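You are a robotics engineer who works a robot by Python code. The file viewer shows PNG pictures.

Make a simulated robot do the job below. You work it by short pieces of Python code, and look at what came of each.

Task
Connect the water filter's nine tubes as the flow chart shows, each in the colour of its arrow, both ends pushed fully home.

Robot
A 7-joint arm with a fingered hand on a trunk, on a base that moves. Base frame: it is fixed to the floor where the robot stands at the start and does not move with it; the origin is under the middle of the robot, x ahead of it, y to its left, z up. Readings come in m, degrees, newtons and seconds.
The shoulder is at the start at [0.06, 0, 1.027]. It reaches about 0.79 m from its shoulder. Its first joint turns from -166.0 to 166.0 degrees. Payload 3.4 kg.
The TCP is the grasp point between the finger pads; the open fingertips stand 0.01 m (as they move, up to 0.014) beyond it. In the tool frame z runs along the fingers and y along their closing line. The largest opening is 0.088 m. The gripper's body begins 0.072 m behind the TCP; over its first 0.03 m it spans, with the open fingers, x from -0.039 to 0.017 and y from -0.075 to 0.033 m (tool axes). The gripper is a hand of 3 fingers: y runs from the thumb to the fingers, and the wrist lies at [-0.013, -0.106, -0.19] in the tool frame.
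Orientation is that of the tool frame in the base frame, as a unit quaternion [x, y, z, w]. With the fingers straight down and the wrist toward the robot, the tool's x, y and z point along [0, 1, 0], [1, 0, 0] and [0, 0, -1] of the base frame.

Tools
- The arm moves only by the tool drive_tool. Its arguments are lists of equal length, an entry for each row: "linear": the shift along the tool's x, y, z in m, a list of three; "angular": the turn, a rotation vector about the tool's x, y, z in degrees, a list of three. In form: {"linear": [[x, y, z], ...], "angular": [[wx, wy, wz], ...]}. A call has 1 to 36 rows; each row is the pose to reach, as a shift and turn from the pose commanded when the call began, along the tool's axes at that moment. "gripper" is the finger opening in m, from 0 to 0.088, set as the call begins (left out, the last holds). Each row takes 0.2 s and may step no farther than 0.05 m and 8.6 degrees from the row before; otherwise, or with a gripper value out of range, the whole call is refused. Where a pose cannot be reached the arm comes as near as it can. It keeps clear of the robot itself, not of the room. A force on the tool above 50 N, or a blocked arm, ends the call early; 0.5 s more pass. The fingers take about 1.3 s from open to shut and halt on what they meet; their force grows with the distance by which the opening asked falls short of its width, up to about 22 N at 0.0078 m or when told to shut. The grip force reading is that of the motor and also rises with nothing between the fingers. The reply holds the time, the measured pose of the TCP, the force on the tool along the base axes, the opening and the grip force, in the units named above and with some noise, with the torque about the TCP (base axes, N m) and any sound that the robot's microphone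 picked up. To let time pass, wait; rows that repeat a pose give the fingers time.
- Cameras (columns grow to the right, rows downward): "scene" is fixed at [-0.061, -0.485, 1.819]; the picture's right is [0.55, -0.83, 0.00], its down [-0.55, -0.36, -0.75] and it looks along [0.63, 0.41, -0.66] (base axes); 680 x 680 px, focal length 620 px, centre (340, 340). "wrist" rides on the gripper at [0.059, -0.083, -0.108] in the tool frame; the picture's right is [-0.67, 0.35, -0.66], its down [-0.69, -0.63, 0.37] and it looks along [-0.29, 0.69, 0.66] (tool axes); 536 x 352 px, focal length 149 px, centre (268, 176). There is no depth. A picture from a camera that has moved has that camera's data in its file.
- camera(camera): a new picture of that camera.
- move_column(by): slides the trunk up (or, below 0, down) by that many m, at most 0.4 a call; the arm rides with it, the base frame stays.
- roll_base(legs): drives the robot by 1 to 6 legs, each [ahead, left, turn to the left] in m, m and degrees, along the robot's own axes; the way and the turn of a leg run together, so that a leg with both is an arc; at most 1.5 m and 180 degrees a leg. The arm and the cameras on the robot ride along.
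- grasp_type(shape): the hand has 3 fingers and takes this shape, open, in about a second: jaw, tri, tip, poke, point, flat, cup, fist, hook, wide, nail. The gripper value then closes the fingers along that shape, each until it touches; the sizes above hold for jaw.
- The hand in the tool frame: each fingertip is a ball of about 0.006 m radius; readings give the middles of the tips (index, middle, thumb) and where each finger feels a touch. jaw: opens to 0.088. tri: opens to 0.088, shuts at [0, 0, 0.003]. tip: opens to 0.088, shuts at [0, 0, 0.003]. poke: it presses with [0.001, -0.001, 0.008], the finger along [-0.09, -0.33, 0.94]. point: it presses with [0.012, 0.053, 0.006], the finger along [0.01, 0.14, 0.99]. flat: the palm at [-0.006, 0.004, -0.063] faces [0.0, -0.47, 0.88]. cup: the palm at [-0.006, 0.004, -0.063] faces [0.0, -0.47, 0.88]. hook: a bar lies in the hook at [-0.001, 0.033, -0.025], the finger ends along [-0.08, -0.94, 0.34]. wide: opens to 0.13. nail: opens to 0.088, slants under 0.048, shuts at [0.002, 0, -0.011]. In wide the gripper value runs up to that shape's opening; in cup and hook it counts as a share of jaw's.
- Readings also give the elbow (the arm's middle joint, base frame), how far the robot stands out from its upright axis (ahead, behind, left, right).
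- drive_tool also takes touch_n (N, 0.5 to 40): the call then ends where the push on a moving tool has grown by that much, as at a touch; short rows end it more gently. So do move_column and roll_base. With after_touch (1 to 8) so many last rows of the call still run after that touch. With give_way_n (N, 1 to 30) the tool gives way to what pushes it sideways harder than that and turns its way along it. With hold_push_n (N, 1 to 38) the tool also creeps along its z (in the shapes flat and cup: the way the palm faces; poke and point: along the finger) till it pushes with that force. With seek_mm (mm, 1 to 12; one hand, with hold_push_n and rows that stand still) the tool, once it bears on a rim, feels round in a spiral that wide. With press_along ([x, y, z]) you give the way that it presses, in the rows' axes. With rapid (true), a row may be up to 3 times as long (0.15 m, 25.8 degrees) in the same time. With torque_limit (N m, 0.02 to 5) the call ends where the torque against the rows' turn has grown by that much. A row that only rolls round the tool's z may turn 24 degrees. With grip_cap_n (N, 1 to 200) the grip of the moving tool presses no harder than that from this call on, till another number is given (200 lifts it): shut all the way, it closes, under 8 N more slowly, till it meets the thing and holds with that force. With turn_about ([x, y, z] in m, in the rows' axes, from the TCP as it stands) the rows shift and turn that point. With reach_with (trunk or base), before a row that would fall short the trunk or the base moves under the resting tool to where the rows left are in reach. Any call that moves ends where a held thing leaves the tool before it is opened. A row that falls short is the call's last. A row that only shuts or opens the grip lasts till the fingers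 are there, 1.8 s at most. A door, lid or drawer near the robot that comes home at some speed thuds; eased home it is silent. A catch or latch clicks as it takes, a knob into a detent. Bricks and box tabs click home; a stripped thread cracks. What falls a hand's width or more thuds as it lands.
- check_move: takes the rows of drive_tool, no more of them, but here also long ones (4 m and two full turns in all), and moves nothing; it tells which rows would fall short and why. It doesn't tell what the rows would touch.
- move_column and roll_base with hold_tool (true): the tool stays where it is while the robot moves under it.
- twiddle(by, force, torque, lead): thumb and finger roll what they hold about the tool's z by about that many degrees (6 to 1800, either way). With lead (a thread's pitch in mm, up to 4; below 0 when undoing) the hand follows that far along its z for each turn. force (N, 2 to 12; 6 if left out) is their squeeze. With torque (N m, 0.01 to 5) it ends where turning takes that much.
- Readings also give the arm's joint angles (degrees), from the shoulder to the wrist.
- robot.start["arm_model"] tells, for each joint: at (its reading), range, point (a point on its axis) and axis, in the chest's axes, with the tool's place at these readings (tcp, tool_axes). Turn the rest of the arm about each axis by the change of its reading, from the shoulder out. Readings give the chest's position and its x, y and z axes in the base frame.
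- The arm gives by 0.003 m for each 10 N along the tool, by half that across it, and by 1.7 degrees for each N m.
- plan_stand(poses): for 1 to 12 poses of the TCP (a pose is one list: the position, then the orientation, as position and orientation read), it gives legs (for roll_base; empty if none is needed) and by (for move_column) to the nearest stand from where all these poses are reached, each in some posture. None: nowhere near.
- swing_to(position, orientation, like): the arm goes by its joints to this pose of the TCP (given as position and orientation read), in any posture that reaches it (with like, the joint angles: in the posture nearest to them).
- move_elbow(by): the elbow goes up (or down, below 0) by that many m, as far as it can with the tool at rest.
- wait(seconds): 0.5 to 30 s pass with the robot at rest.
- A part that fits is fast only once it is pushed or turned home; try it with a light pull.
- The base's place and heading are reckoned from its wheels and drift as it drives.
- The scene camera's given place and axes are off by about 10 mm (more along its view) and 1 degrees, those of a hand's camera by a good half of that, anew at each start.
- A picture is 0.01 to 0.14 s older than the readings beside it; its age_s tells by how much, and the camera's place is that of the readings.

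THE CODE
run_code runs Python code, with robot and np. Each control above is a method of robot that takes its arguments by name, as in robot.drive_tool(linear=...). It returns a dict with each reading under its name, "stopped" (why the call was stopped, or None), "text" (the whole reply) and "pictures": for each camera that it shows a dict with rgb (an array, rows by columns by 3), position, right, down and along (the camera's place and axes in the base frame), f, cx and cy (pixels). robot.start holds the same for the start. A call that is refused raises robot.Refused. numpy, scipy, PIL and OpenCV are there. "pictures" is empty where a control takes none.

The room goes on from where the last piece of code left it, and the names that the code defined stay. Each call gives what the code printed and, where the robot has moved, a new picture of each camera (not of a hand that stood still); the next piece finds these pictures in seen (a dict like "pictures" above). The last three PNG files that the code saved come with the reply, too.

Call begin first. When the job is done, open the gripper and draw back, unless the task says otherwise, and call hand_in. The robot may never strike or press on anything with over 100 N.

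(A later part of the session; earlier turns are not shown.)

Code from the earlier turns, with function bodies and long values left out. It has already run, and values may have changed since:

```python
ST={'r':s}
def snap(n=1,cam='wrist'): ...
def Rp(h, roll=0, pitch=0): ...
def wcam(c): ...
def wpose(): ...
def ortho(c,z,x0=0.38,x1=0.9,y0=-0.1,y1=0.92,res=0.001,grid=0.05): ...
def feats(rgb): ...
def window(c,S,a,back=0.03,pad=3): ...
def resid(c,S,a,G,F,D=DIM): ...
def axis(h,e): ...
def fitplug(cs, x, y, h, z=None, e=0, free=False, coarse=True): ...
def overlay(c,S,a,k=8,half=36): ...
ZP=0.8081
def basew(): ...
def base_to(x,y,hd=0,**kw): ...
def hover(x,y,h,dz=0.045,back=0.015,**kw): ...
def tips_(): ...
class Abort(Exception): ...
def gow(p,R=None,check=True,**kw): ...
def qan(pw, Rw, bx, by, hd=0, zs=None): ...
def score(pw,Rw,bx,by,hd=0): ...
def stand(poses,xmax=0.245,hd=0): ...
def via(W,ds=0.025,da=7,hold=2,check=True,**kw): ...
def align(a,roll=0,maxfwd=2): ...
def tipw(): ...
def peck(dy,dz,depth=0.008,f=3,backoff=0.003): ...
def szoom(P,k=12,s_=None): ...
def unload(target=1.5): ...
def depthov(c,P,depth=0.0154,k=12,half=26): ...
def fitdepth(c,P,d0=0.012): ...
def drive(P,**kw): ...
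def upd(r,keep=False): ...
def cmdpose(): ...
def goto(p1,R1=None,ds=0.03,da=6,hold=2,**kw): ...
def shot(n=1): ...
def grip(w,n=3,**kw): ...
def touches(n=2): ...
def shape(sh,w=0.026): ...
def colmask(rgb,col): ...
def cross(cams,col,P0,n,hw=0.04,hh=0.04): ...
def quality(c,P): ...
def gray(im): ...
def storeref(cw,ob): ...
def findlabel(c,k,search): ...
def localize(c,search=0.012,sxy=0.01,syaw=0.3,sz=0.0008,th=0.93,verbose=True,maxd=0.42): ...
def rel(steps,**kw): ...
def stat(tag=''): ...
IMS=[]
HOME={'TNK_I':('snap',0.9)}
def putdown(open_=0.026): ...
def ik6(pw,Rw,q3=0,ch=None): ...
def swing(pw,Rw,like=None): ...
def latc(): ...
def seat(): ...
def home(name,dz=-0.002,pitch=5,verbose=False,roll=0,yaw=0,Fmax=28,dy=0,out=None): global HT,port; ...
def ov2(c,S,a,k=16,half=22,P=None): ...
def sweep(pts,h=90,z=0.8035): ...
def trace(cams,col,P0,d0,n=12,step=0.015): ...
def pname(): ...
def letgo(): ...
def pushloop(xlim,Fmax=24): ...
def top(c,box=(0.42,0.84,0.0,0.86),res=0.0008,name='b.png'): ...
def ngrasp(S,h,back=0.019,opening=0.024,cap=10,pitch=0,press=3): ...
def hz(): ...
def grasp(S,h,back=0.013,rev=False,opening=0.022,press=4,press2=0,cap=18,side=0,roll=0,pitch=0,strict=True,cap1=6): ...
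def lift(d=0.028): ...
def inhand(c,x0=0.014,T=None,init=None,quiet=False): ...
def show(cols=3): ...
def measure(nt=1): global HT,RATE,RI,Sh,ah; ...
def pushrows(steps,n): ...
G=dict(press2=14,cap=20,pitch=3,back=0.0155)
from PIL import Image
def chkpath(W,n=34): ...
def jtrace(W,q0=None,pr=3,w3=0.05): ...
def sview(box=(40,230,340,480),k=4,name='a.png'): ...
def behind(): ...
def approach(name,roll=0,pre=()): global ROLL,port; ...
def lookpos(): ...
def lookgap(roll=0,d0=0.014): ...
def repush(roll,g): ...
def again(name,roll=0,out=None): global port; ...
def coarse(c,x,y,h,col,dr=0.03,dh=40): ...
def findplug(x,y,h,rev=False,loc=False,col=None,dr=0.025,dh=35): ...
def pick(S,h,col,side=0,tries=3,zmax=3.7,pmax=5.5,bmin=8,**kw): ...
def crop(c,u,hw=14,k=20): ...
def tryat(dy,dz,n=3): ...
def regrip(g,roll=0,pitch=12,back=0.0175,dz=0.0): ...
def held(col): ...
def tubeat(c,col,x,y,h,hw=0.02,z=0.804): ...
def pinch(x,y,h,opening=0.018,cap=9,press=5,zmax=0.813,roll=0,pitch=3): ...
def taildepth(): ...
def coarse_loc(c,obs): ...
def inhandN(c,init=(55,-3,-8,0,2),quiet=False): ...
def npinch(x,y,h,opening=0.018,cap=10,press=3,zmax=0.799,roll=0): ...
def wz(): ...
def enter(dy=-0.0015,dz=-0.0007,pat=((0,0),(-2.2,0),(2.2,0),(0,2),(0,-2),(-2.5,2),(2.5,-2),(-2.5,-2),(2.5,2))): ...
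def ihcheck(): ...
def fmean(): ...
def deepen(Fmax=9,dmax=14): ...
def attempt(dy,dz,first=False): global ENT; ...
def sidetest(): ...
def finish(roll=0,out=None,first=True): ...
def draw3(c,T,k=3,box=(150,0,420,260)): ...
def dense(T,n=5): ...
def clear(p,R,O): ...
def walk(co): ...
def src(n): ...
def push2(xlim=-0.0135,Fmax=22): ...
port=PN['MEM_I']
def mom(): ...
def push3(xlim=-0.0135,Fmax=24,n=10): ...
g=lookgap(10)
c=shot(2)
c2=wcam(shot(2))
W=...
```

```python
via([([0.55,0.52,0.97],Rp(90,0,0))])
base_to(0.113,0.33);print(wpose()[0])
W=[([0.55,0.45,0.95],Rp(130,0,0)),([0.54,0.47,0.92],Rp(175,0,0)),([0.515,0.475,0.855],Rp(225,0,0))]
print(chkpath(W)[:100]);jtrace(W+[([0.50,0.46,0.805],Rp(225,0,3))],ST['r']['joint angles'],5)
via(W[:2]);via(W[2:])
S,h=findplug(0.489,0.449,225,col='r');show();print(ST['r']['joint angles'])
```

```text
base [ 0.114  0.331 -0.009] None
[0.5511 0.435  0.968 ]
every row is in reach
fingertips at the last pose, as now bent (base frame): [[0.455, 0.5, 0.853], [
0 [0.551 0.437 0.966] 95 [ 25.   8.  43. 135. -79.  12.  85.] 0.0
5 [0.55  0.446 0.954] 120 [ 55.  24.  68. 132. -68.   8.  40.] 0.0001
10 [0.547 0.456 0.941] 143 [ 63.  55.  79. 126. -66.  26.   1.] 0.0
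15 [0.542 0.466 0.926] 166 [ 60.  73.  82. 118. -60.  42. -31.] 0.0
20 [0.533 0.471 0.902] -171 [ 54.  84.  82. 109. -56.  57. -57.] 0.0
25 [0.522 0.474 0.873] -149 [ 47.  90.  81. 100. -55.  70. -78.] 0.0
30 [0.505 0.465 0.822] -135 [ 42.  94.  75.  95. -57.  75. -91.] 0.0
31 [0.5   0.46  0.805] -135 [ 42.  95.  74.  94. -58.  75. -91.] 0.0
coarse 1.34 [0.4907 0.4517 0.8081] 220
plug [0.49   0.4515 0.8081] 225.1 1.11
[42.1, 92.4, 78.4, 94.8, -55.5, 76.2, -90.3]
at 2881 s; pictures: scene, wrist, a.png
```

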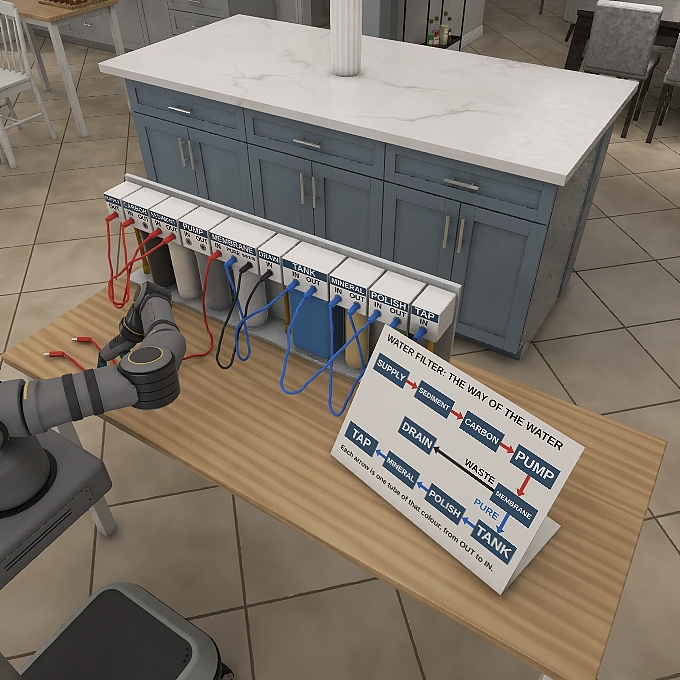

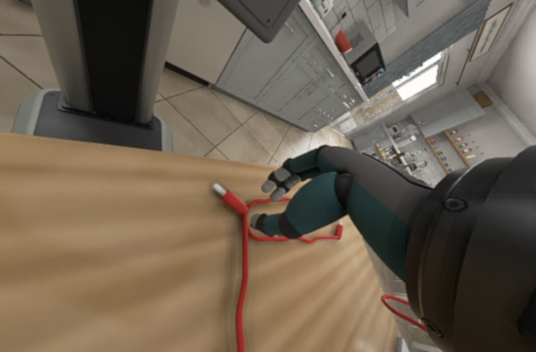

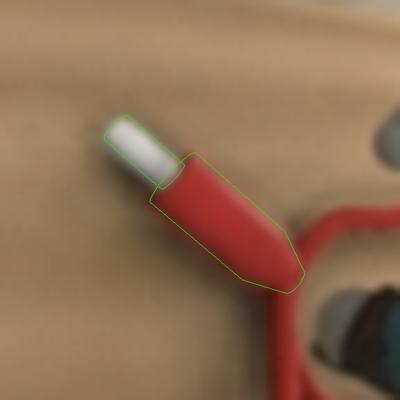

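```python
g=dict(G);g['back']=0.0135
try:
    grasp(S,h,**g);lift(0.03);ihc=inhand(snap(),x0=0.0135,T=touches(0));IMS.append(ihc[2]);wz()
except Abort as e:print('abort',e)
show();print(ST['r']['joint angles'])
```

```text
dz 2.0 -> 1.9 Fz 13 shut 0.0042 20.0 [[5.9, 3.2, 5.7], [-6.3, 1.8, 3.4], [0.2, -12.5, 1.5]]
abort bad grip
[43.2, 90.4, 76.0, 97.1, -53.9, 75.8, -89.3]
at 2894 s; pictures: scene, wrist
```

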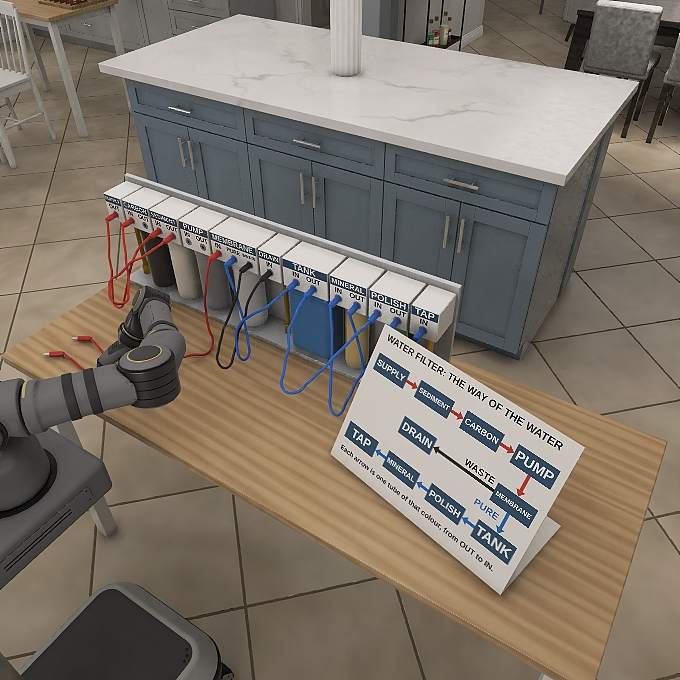

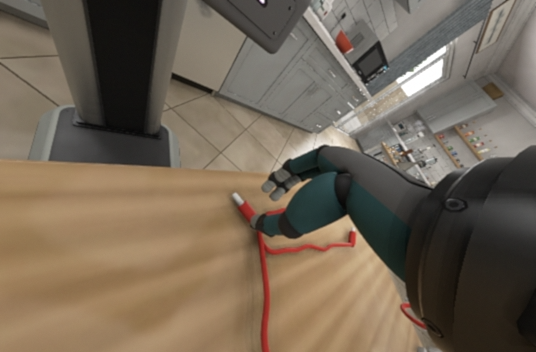

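```python
S,h=findplug(0.491,0.451,218,col='r')
g=dict(G);g['back']=0.0135;g['press2']=8
try:
    grasp(S,h,strict=False,**g);lift(0.03);ihc=inhand(snap(),x0=0.0135,T=touches(0));IMS.append(ihc[2]);wz()
except Abort as e:print('abort',e)
show();print(ST['r']['joint angles'])
```

```text
coarse 1.29 [0.4899 0.4572 0.8081] 208
plug [0.4892 0.4569 0.8081] 211.1 1.07
dz 3.1 -> 1.4 Fz 8 shut 0.0082 20.2 [[6.0, 5.3, 4.1], [-8.0, 6.7, 4.0], [-0.3, -8.2, 1.7]]
t 2904.5 inhand: back 12.2 y -0.7 z 2.5 yaw -2.8 pitch 5.3 score 0.11 tip [27.4 -2.   5. ]
[48.0, 87.9, 74.4, 102.8, -53.0, 65.6, -78.8]
at 2905 s; pictures: scene, wrist, a.png
```

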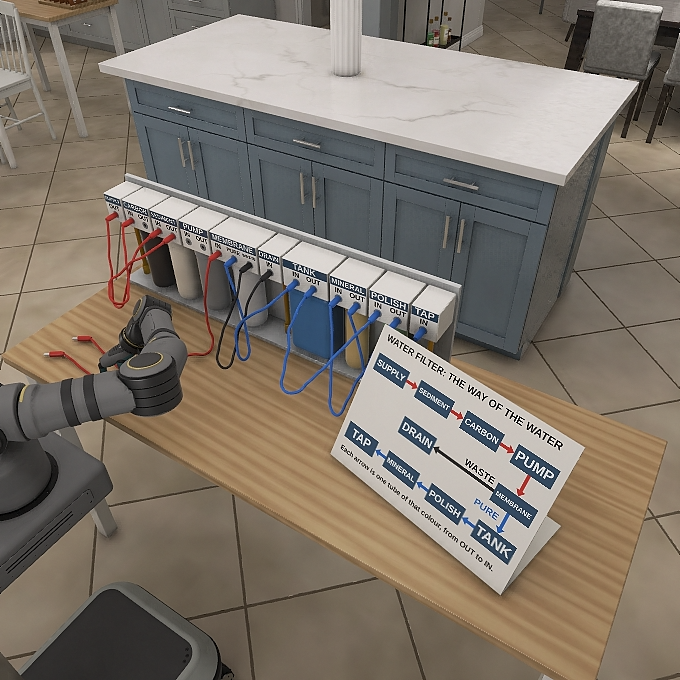

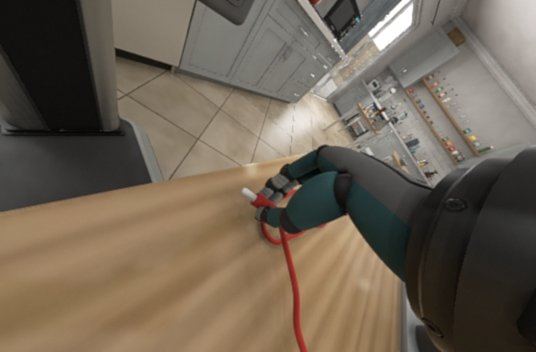

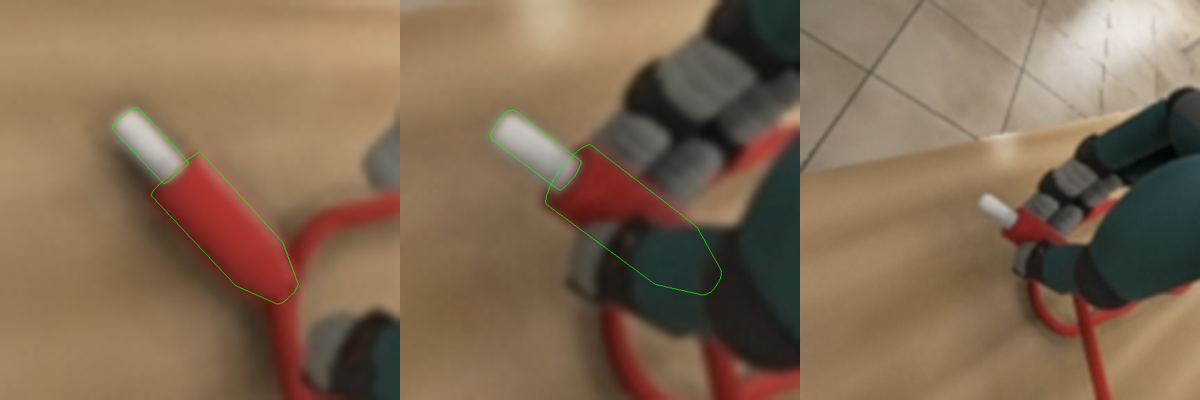

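```python
W=[([0.53,0.48,0.86],Rp(175,0,3),0.012),([0.58,0.50,0.87],Rp(130,0,3),0.012),([0.62,0.50,0.87],Rp(90,0,3),0.012)]
W2=[([0.63,0.48,0.95],Rp(45,4,6)),([0.61,0.47,1.025],Rp(10,10,10))]
print(chkpath(W+W2)[:100]);jtrace(W+W2,ST['r']['joint angles'],6)
via(W,da=6);ihcheck();wz();show();sview((60,200,300,460),4,'b.png');print(ST['r']['joint angles'])
```

```text
would fall short: row 17, 18, 19 (row 17: joint 6, 7 at its end (1 is at the shoulder); short by 0.0
0 [0.504 0.466 0.842] -154 [ 49.  87.  74. 104. -53.  63. -75.] 0.0
6 [0.526 0.478 0.857] 179 [ 53.  80.  73. 111. -56.  44. -49.] 0.0
12 [0.558 0.491 0.866] 150 [ 46.  62.  63. 117. -63.  19.  -9.] 0.0
18 [0.589 0.5   0.87 ] 121 [ -2.  33.  14. 119. -45.  -8.  28.] 0.0
24 [0.616 0.5   0.87 ] 94 [-42.  36. -21. 115.  -8.  -5.  33.] 0.0
30 [0.626 0.489 0.914] 65 [-67.  41. -48. 109.   9.  16.  52.] 0.0
36 [0.624 0.477 0.971] 35 [-76.  45. -63. 101.  13.  42.  75.] 0.0
41 [0.61  0.47  1.025] 10 [-79.  45. -71.  94.  16.  62.  92.] 0.0
t 2909.5 inhand: back 12.4 y -0.6 z 2.6 yaw -3.9 pitch 6.1 score 0.07 tip [27.6 -2.5  5.6]
[-44.6, 37.7, -24.5, 113.4, -4.7, -2.8, 34.9]
at 2910 s; pictures: scene, wrist, a.png, b.png
```

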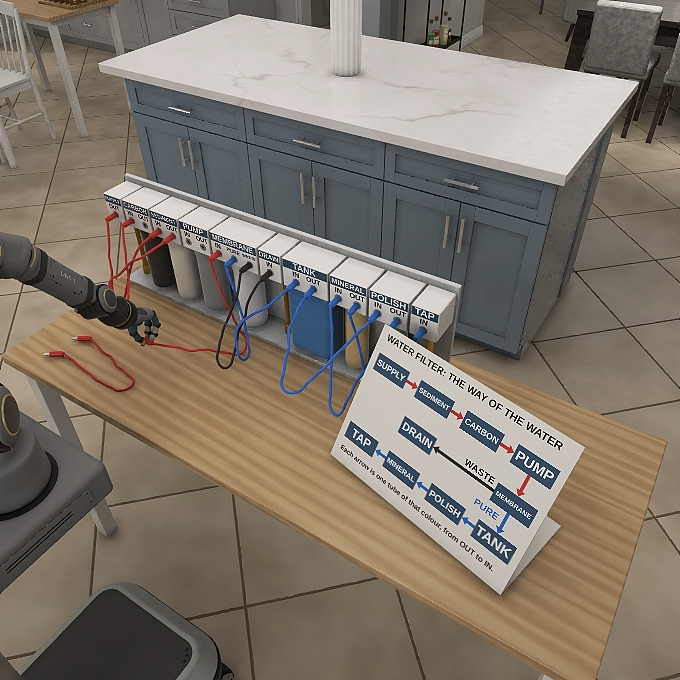

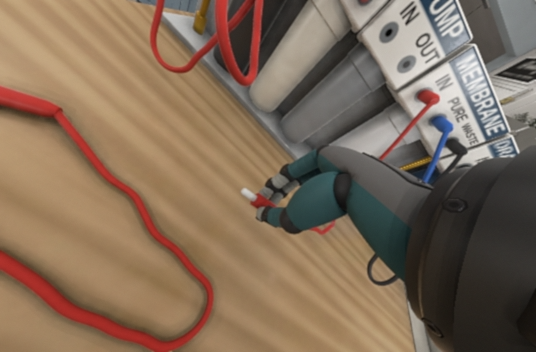

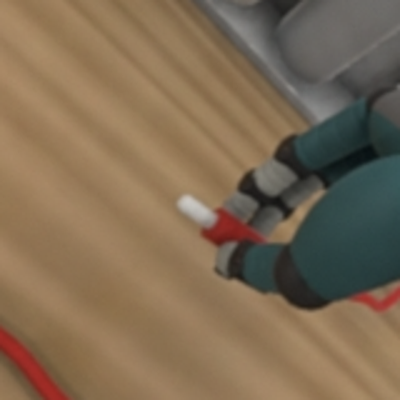

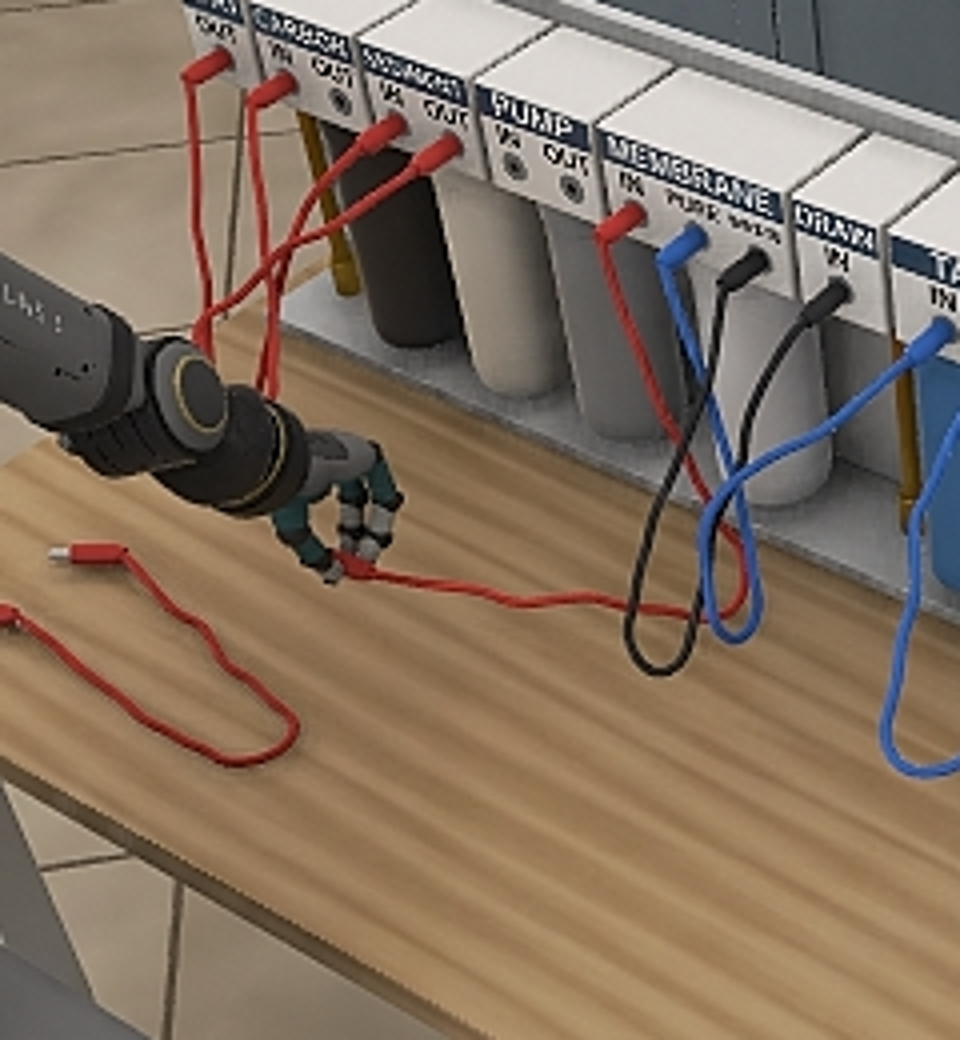

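```python
W2=[([0.625,0.48,0.95],Rp(50,4,6)),([0.61,0.45,1.025],Rp(15,10,10))]
print(chkpath(W2)[:300]);jtrace(W2,ST['r']['joint angles'],5)
via(W2);print(ST['r']['joint angles'])
base_to(0.225,0.385);print(wpose()[0]);ihcheck()
sview((60,200,300,460),4,'b.png')
W3=[([0.725,0.4735,1.028],Rp(0,10,10)),([0.81,0.4735,1.022],Rp(0,10,5))]
print(chkpath(W3)[:300]);jtrace(W3,ST['r']['joint angles'],5)
```

```text
every row is in reach
fingertips at the last pose, as now bent (base frame): [[0.581, 0.476, 1.021], [0.569, 0.469, 1.019], [0.566, 0.491, 1.025]]
0 [0.621 0.497 0.879] 86 [-49.  38. -29. 113.  -1.   0.  37.] 0.0
5 [0.623 0.486 0.923] 63 [-67.  39. -49. 109.   7.  18.  54.] 0.0
10 [0.621 0.471 0.971] 40 [-75.  41. -61. 104.  10.  38.  71.] 0.0
15 [0.61  0.45  1.025] 15 [-78.  40. -71.  99.  13.  56.  87.] 0.0
[-77.6, 40.0, -70.1, 98.8, 12.3, 56.0, 87.7]
base [0.219 0.388 0.091] None
[0.7181 0.5054 1.0245]
t 2915.2 inhand: back 13.9 y -1.4 z 3.8 yaw 0.4 pitch -7.8 score 0.05 tip [29.  -1.2 -0.2]
every row is in reach
fingertips at the last pose, as now bent (base frame): [[0.777, 0.518, 1.018], [0.762, 0.516, 1.017], [0.767, 0.536, 1.022]]
0 [0.72  0.495 1.026] 10 [-76.  42. -71.  97.  13.  59.  91.] 0.0
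5 [0.776 0.474 1.024] 0 [-56.  52. -64.  75.  19.  72.  93.] 0.0
7 [0.81  0.474 1.022] 0 [-45.  59. -60.  58.  21.  80.  93.] 0.0
at 2916 s; pictures: scene, wrist, b.png
```

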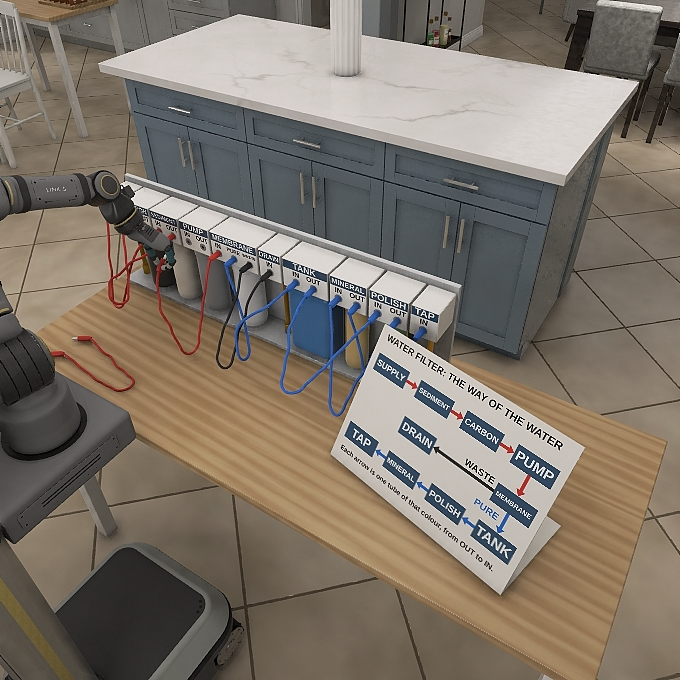

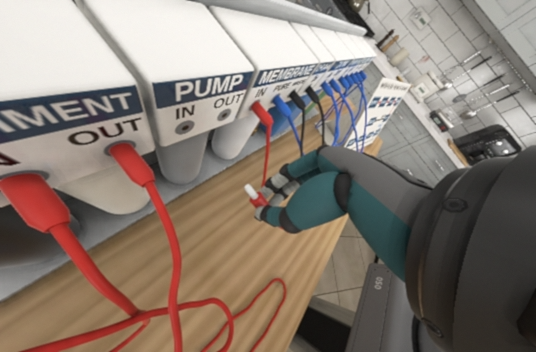

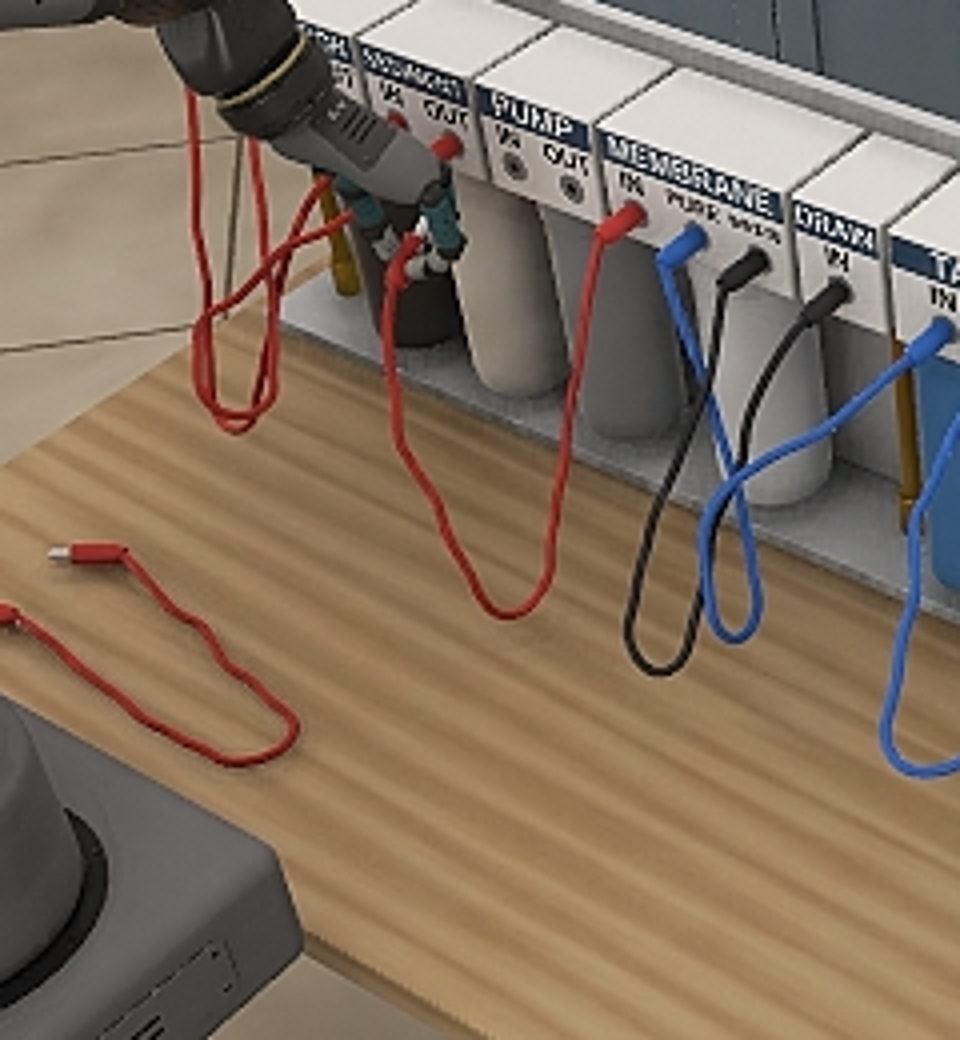

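```python
try:
    approach('PUM_O',10)
    v=ST['ih']
    if v[2]<5.5:
        ok=attempt(-0.001,-0.0003,True);print(ok)
except Abort as e:print('abort',e)
show();sview((60,200,300,460),4,'b.png');print(ST['r']['joint angles'])
```

```text
loc ports [5, 6] labels [5, 6, 7] d [-1.4  1.7 -0.2  0.2] rms 0.23 yaw 6.17
t 2919.7 inhand: back 13.7 y -0.4 z 6.7 yaw -3.9 pitch -21.2 score 0.08 tip [27.1 -2.2 -3.8]
STOPPED: stopped in row 4: the held thing left the tool; the commanded pose is now the measured one
abort stopped in row 4: the held thing left the tool; the commanded pose is now the measured one
[-51.6, 54.1, -61.0, 68.1, 18.2, 81.1, 90.7]
at 2922 s; pictures: scene, wrist, b.png
```

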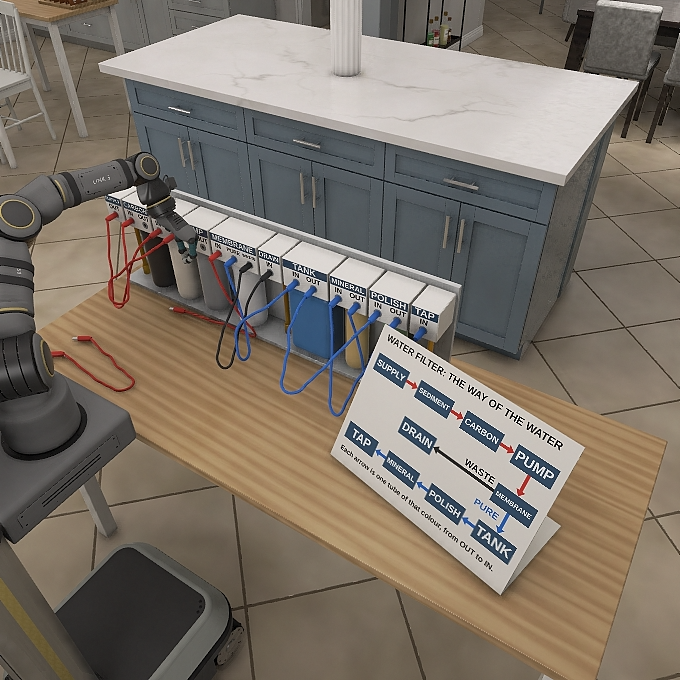

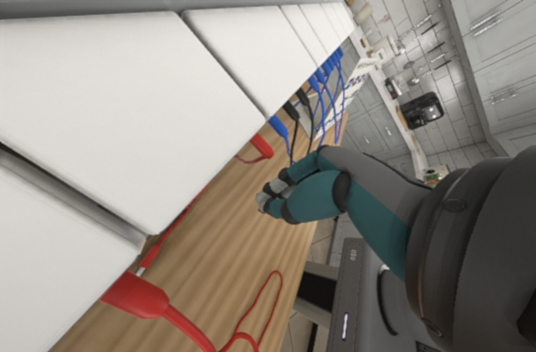

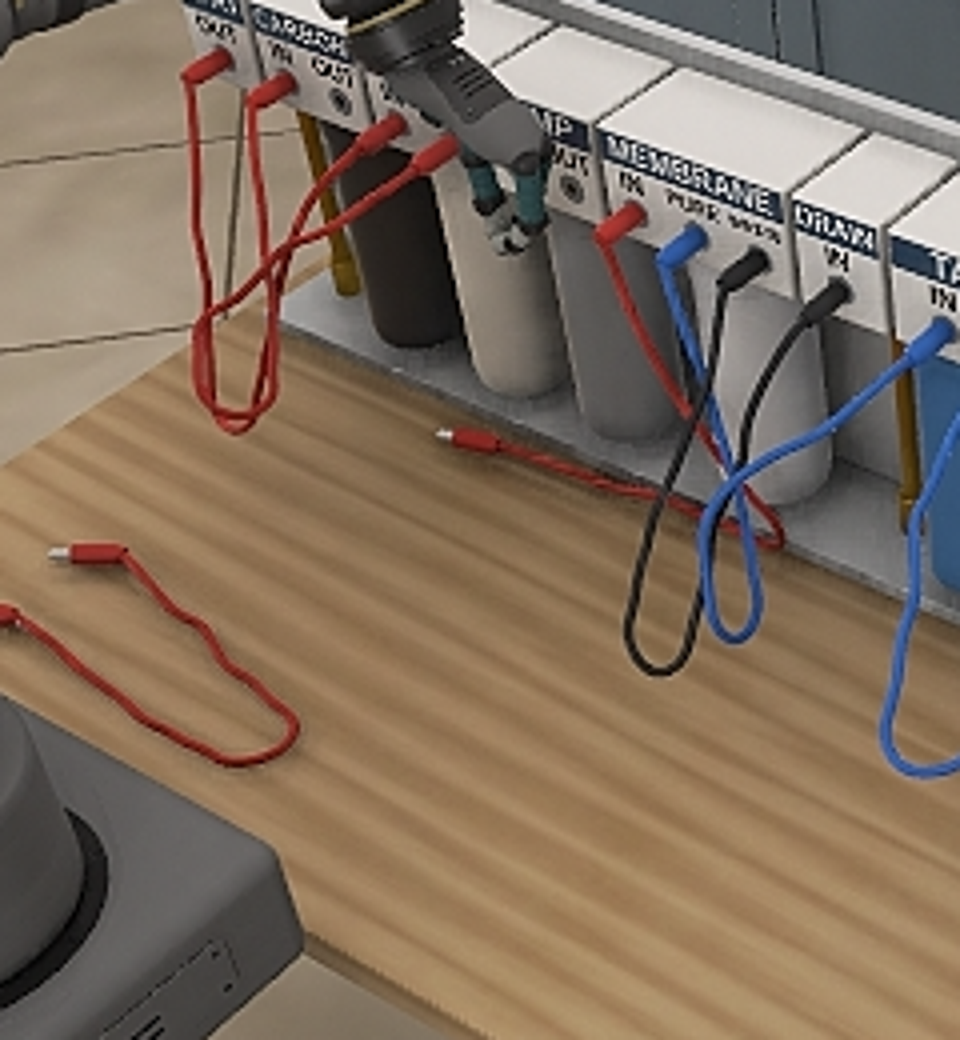

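```python
grip(0.024,2)
via([([0.70,0.48,1.04],Rp(15,10,10)),([0.66,0.49,1.02],Rp(40,10,8))]);c=shot(2);localize(c);c1=wcam(c)
W=[([0.67,0.50,0.93],Rp(80,5,0))];jtrace(W,ST['r']['joint angles'],5);via(W);c2=wcam(shot(2));top(c2,(0.62,0.90,0.28,0.72),0.0004);print(ST['r']['joint angles'])
sc,P,h=coarse(c2,0.785,0.56,95,'r');o=fitplug([c1,c2],P[0],P[1],h,free=True);print(sc,o)
IMS.append(overlay(c2,o[0],axis(o[1],o[2])));show()
```

```text
loc ports [5, 6] labels [5, 6, 7] d [-0.4 -0.4  0.7 -0. ] rms 0.35 yaw 6.15
0 [0.661 0.49  1.009] 45 [-97.  20. -80. 122.  -5.  36.  71.] 0.0
5 [0.667 0.496 0.96 ] 67 [-81.  21. -62. 126.  -6.  20.  53.] 0.0
8 [0.67 0.5  0.93] 80 [-67.  22. -49. 127.  -5.  11.  40.] 0.0
[-66.4, 22.3, -48.2, 126.9, -5.3, 10.6, 39.5]
1.0044550392362808 (array([0.795 , 0.5883, 0.809 ]), np.float64(99.29845972793157), np.float64(-1.870622849886364), np.float64(0.44598752027299104))
at 2929 s; pictures: scene, wrist, b.png, a.png
```

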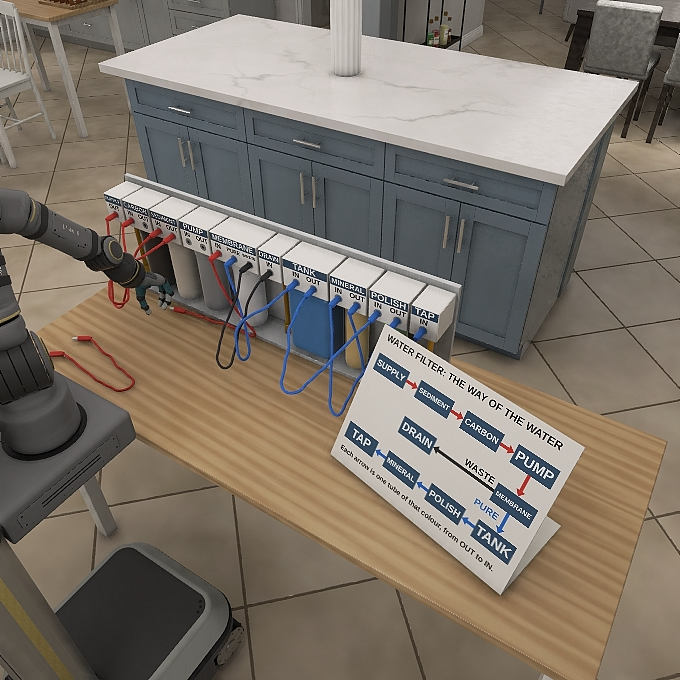

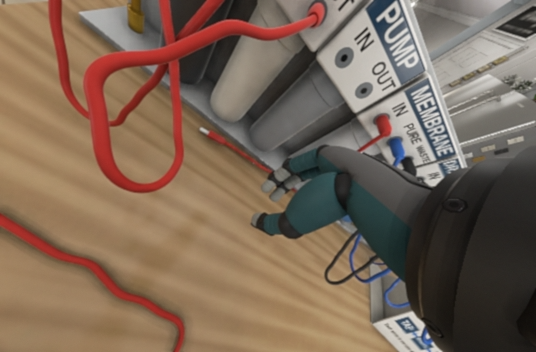

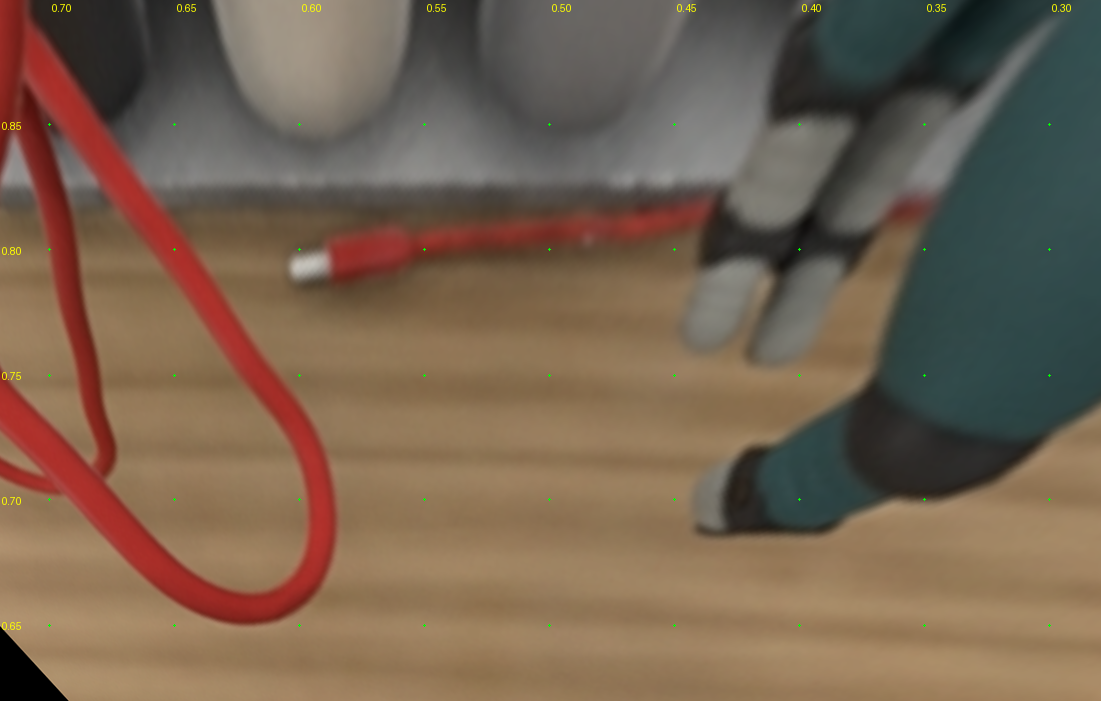

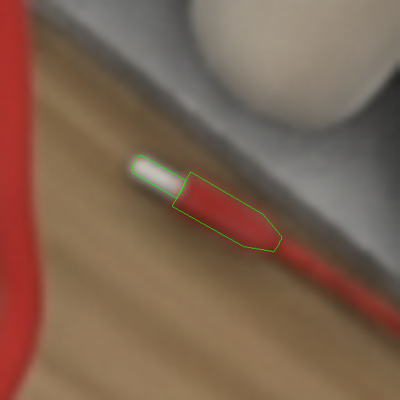

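```python
upd(robot.grasp_type(shape='poke'),True)
RP=Rp(118,-25,0);offp=RP@np.array([0.0016,0.0008,0.0017])
def fp(x,y,z):return np.array([x,y,z])-offp
W=[([0.70,0.50,0.89],Rp(105,-10,0)),(fp(0.76,0.53,0.85),RP),(fp(0.80,0.55,0.84),RP,0.01)]
print(chkpath(W+[(fp(0.81,0.553,0.808),RP),(fp(0.72,0.54,0.808),RP)])[:300]);jtrace(W,ST['r']['joint angles'],5)
via(W,touch_n=5);c=wcam(shot(2));print(ST['r']['fingertips'],ST['r']['wrist_force'],wpose()[0])
print(fitplug([c],0.795,0.588,99))
Image.fromarray(ortho(c,ZP,0.74,0.86,0.48,0.64,0.0002,0.01)).save('b.png')
```

```text
every row is in reach
fingertips at the last pose, as now bent (base frame): [[0.672, 0.584, 0.807], [0.658, 0.564, 0.84], [0.654, 0.583, 0.837]]
0 [0.676 0.5   0.924] 84 [-64.  23. -46. 128.  -6.   5.  37.] 0.0
5 [0.7  0.5  0.89] 105 [-43.  29. -31. 132. -21. -27.  30.] 0.0
10 [0.773 0.535 0.848] 118 [-35.  53. -26. 114. -23. -52.  29.] 0.0
12 [0.799 0.548 0.841] 118 [-34.  56. -25. 106. -23. -48.  31.] 0.0
[[0.0016, 0.0008, 0.0034], [-0.0068, -0.0031, -0.0382], [0.005, -0.0033, -0.0348]] [0.6, 0.6, 0.3] [0.7969 0.5474 0.8404]
(array([0.7951, 0.5891, 0.8081]), np.float64(100.59523270434387), np.float64(0.00011505698082817771), np.float64(0.670218637821304))
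at 2939 s; pictures: scene, wrist, b.png
```

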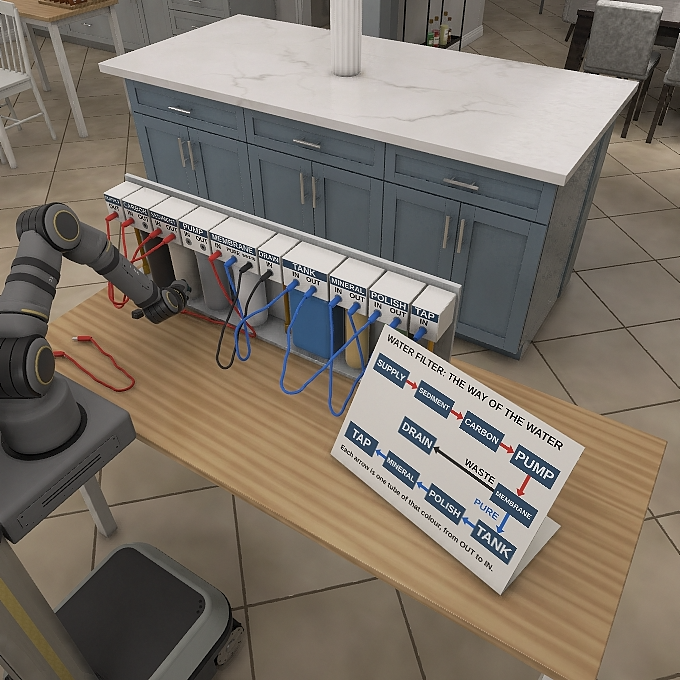

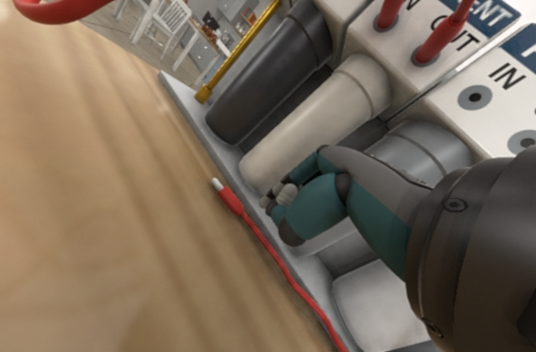

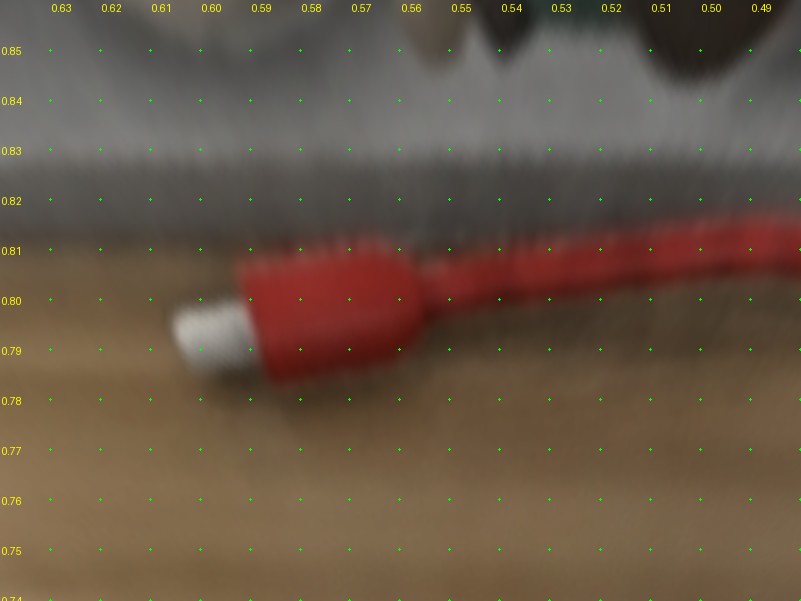

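```python
via([(fp(0.8125,0.556,0.826),RP,0.006)],touch_n=4)
r=gow(fp(0.8125,0.556,0.807),RP,ds=0.002,touch_n=2,hold=1,check=False);tipz=(wpose()[0]+offp);print(tipz,r['stopped'],r['wrist_force']);IMS.append(hz())
z=max(0.8085,tipz[2]+0.0008) if r['stopped'] else 0.8085
if z<0.812:
    via([(fp(0.78,0.554,z),RP,0.005),(fp(0.745,0.547,z),RP,0.005)],check=False);IMS.append(hz());wz()
show()
```

```text
[0.8121 0.5556 0.8059] None [-0.7, 0.5, 1.0]
at 2946 s; pictures: scene, wrist, a.png
```

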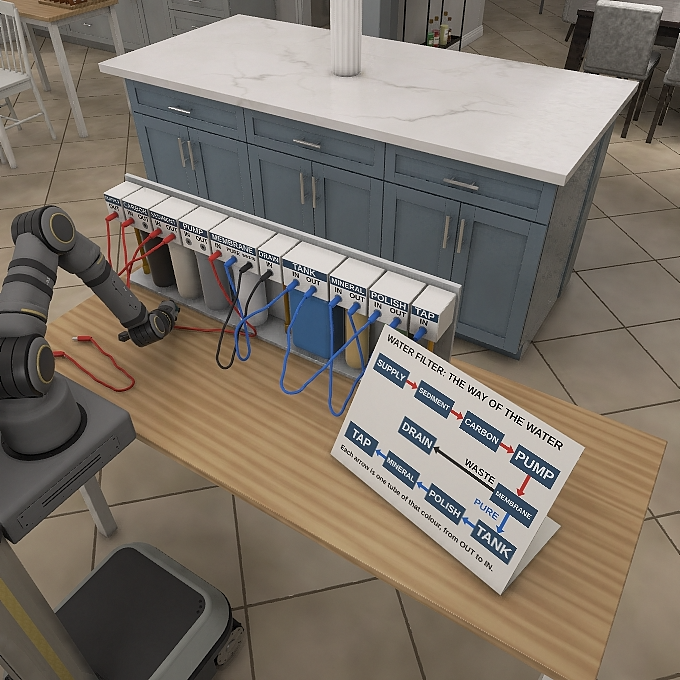

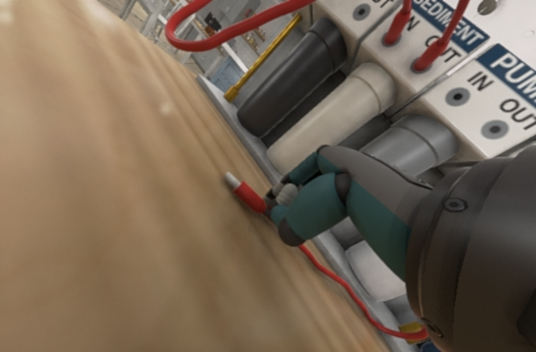

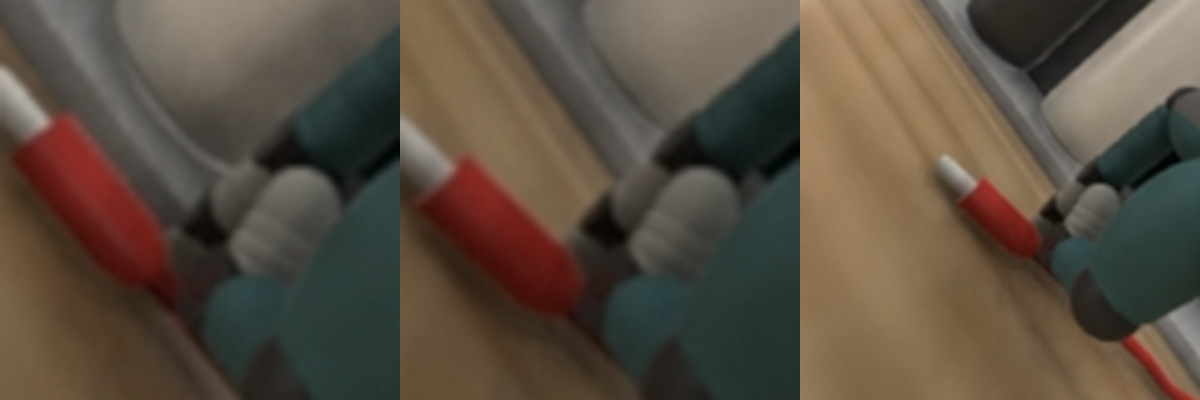

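```python
via([(fp(0.715,0.535,z),RP,0.005)],check=False)
via([(fp(0.719,0.536,z+0.004),RP,0.003),(fp(0.72,0.535,0.85),RP,0.008)],check=False)
via([([0.71,0.52,0.86],Rp(112,0,0))]);shape('tri',0.022)
c=wcam(shot(2));top(c,(0.62,0.86,0.35,0.68),0.0003);print(ST['r']['joint angles'])
```

```text
[-29.1, 33.9, -16.2, 120.0, -47.4, -15.1, 46.8]
at 2955 s; pictures: scene, wrist, b.png
```

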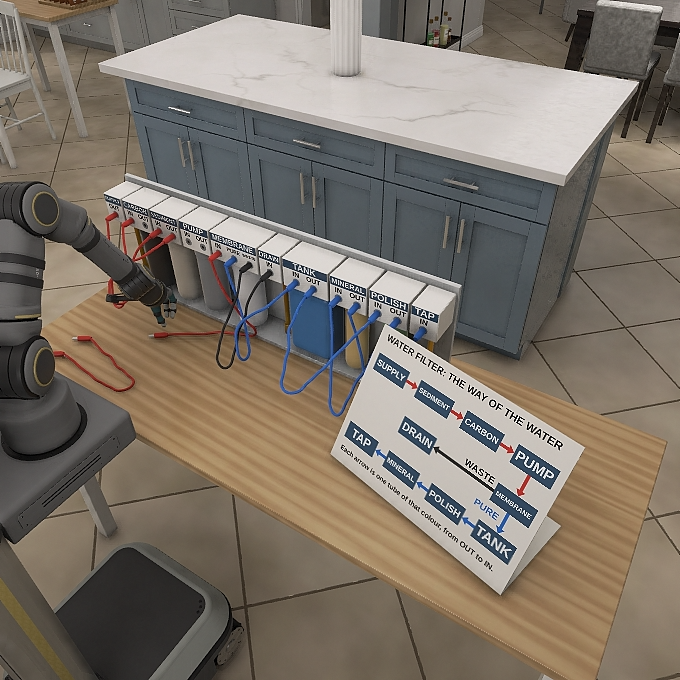

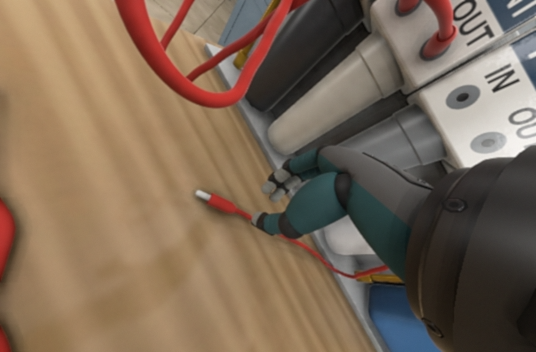

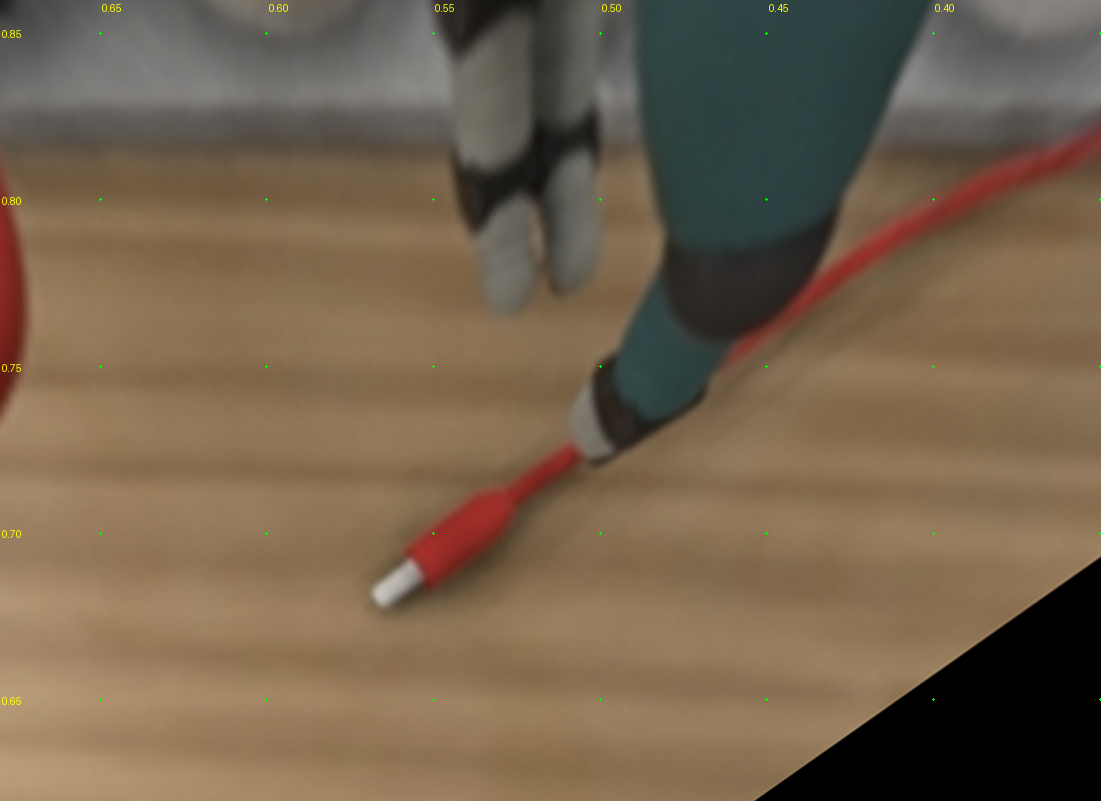

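```python
S,h=findplug(0.689,0.554,124,col='r')
try:pick(S,h,'r',zmax=2.6)
except Abort as e:print('abort',e)
IMS.append(hz());show();print(ST['r']['joint angles'])
pre=[([0.67,0.50,0.88],Rp(85,0,3)),([0.665,0.48,0.97],Rp(40,6,8))]
print(chkpath(pre+[([0.725,0.4735,1.028],Rp(0,10,10))])[:200]);jtrace(pre+[([0.725,0.4735,1.028],Rp(0,10,10))],ST['r']['joint angles'],5)
```

```text
coarse 1.29 [0.689  0.554  0.8081] 124
plug [0.6885 0.5546 0.8081] 126.8 0.7
dz 0.3 -> -0.2 Fz 12 shut 0.0143 19.4 [[5.2, 9.6, 5.1], [-8.7, 8.6, 5.3], [1.3, -5.8, 2.1]]
abort bad grip
[-19.9, 37.5, -7.9, 117.1, -68.0, -21.9, 51.9]
every row is in reach
fingertips at the last pose, as now bent (base frame): [[0.694, 0.501, 1.023], [0.68, 0.499, 1.022], [0.681, 0.538, 1.029]]
0 [0.692 0.538 0.847] 122 [-22.  36.  -9. 120. -60. -20.  48.] 0.0
5 [0.678 0.514 0.868] 99 [-41.  30. -25. 129. -24. -15.  41.] 0.0
10 [0.669 0.496 0.898] 76 [-67.  29. -48. 132.   1.  -3.  43.] 0.0
15 [0.666 0.486 0.943] 54 [-88.  32. -70. 129.  10.  17.  57.] 0.0
20 [0.68  0.478 0.984] 30 [-90.  39. -78. 118.  15.  38.  72.] 0.0
25 [0.717 0.474 1.021] 5 [-78.  48. -77.  99.  21.  60.  88.] 0.0
26 [0.725 0.473 1.028] 0 [-75.  49. -77.  95.  22.  65.  92.] 0.0
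at 2969 s; pictures: scene, wrist, a.png
```

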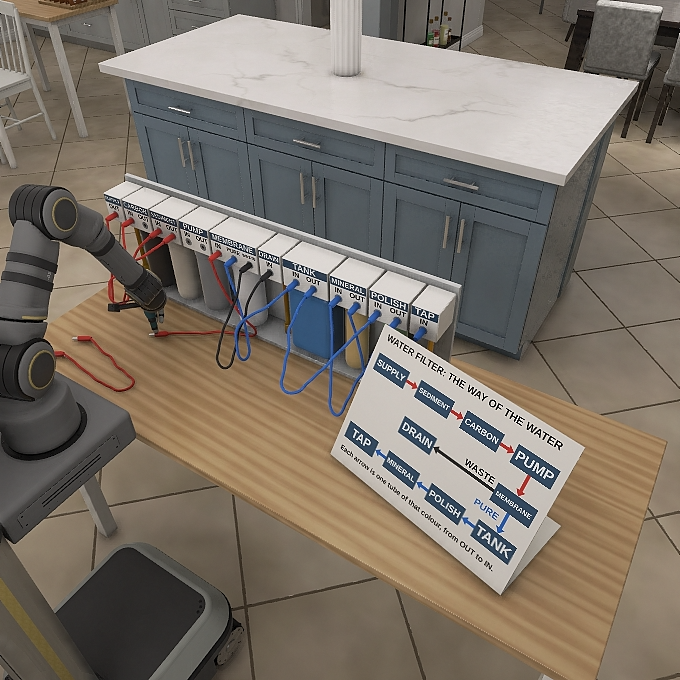

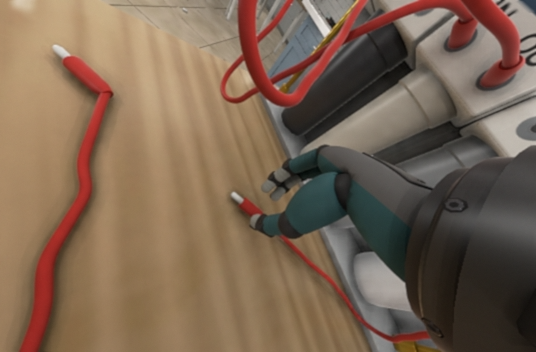

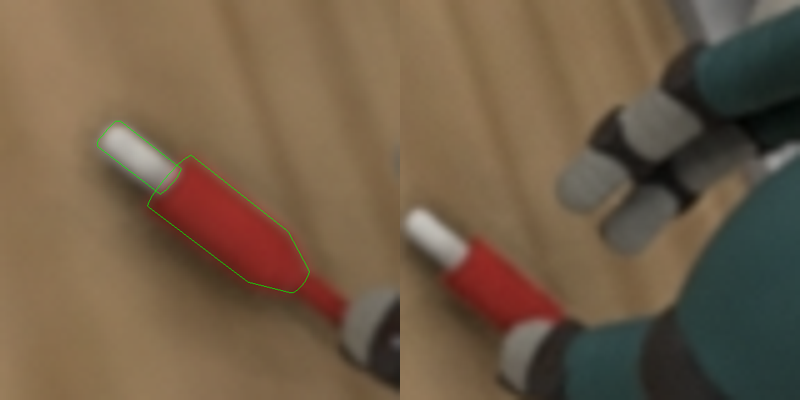

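```python
S,h=findplug(0.689,0.555,126,col='r')
grasp(S,h,strict=False,**G);lift();T=touches(1);ihc=inhand(snap(),x0=0.0155,T=T);IMS.append(ihc[2]);print(T,ST['r']['width'])
show();print(ST['r']['joint angles'])
```

```text
coarse 1.32 [0.693  0.5579 0.8081] 126
plug [0.6926 0.5585 0.8081] 126.4 0.76
dz 1.7 -> 0.7 Fz 16 shut 0.0075 19.8 [[5.8, 7.6, 6.0], [-8.4, 6.0, 4.3], [0.9, -7.7, 3.5]]
t 2979.0 inhand: back 14.2 y -0.8 z 2.0 yaw -0.5 pitch 3.1 score 0.07 tip [29.5 -1.   3.6]
[[ 8.1   6.05  3.4 ]
 [-7.15  6.25  3.05]
 [ 0.35 -8.1   1.9 ]] 0.0075
[-19.7, 40.5, -7.3, 115.1, -63.6, -21.8, 48.1]
at 2979 s; pictures: scene, wrist, a.png
```

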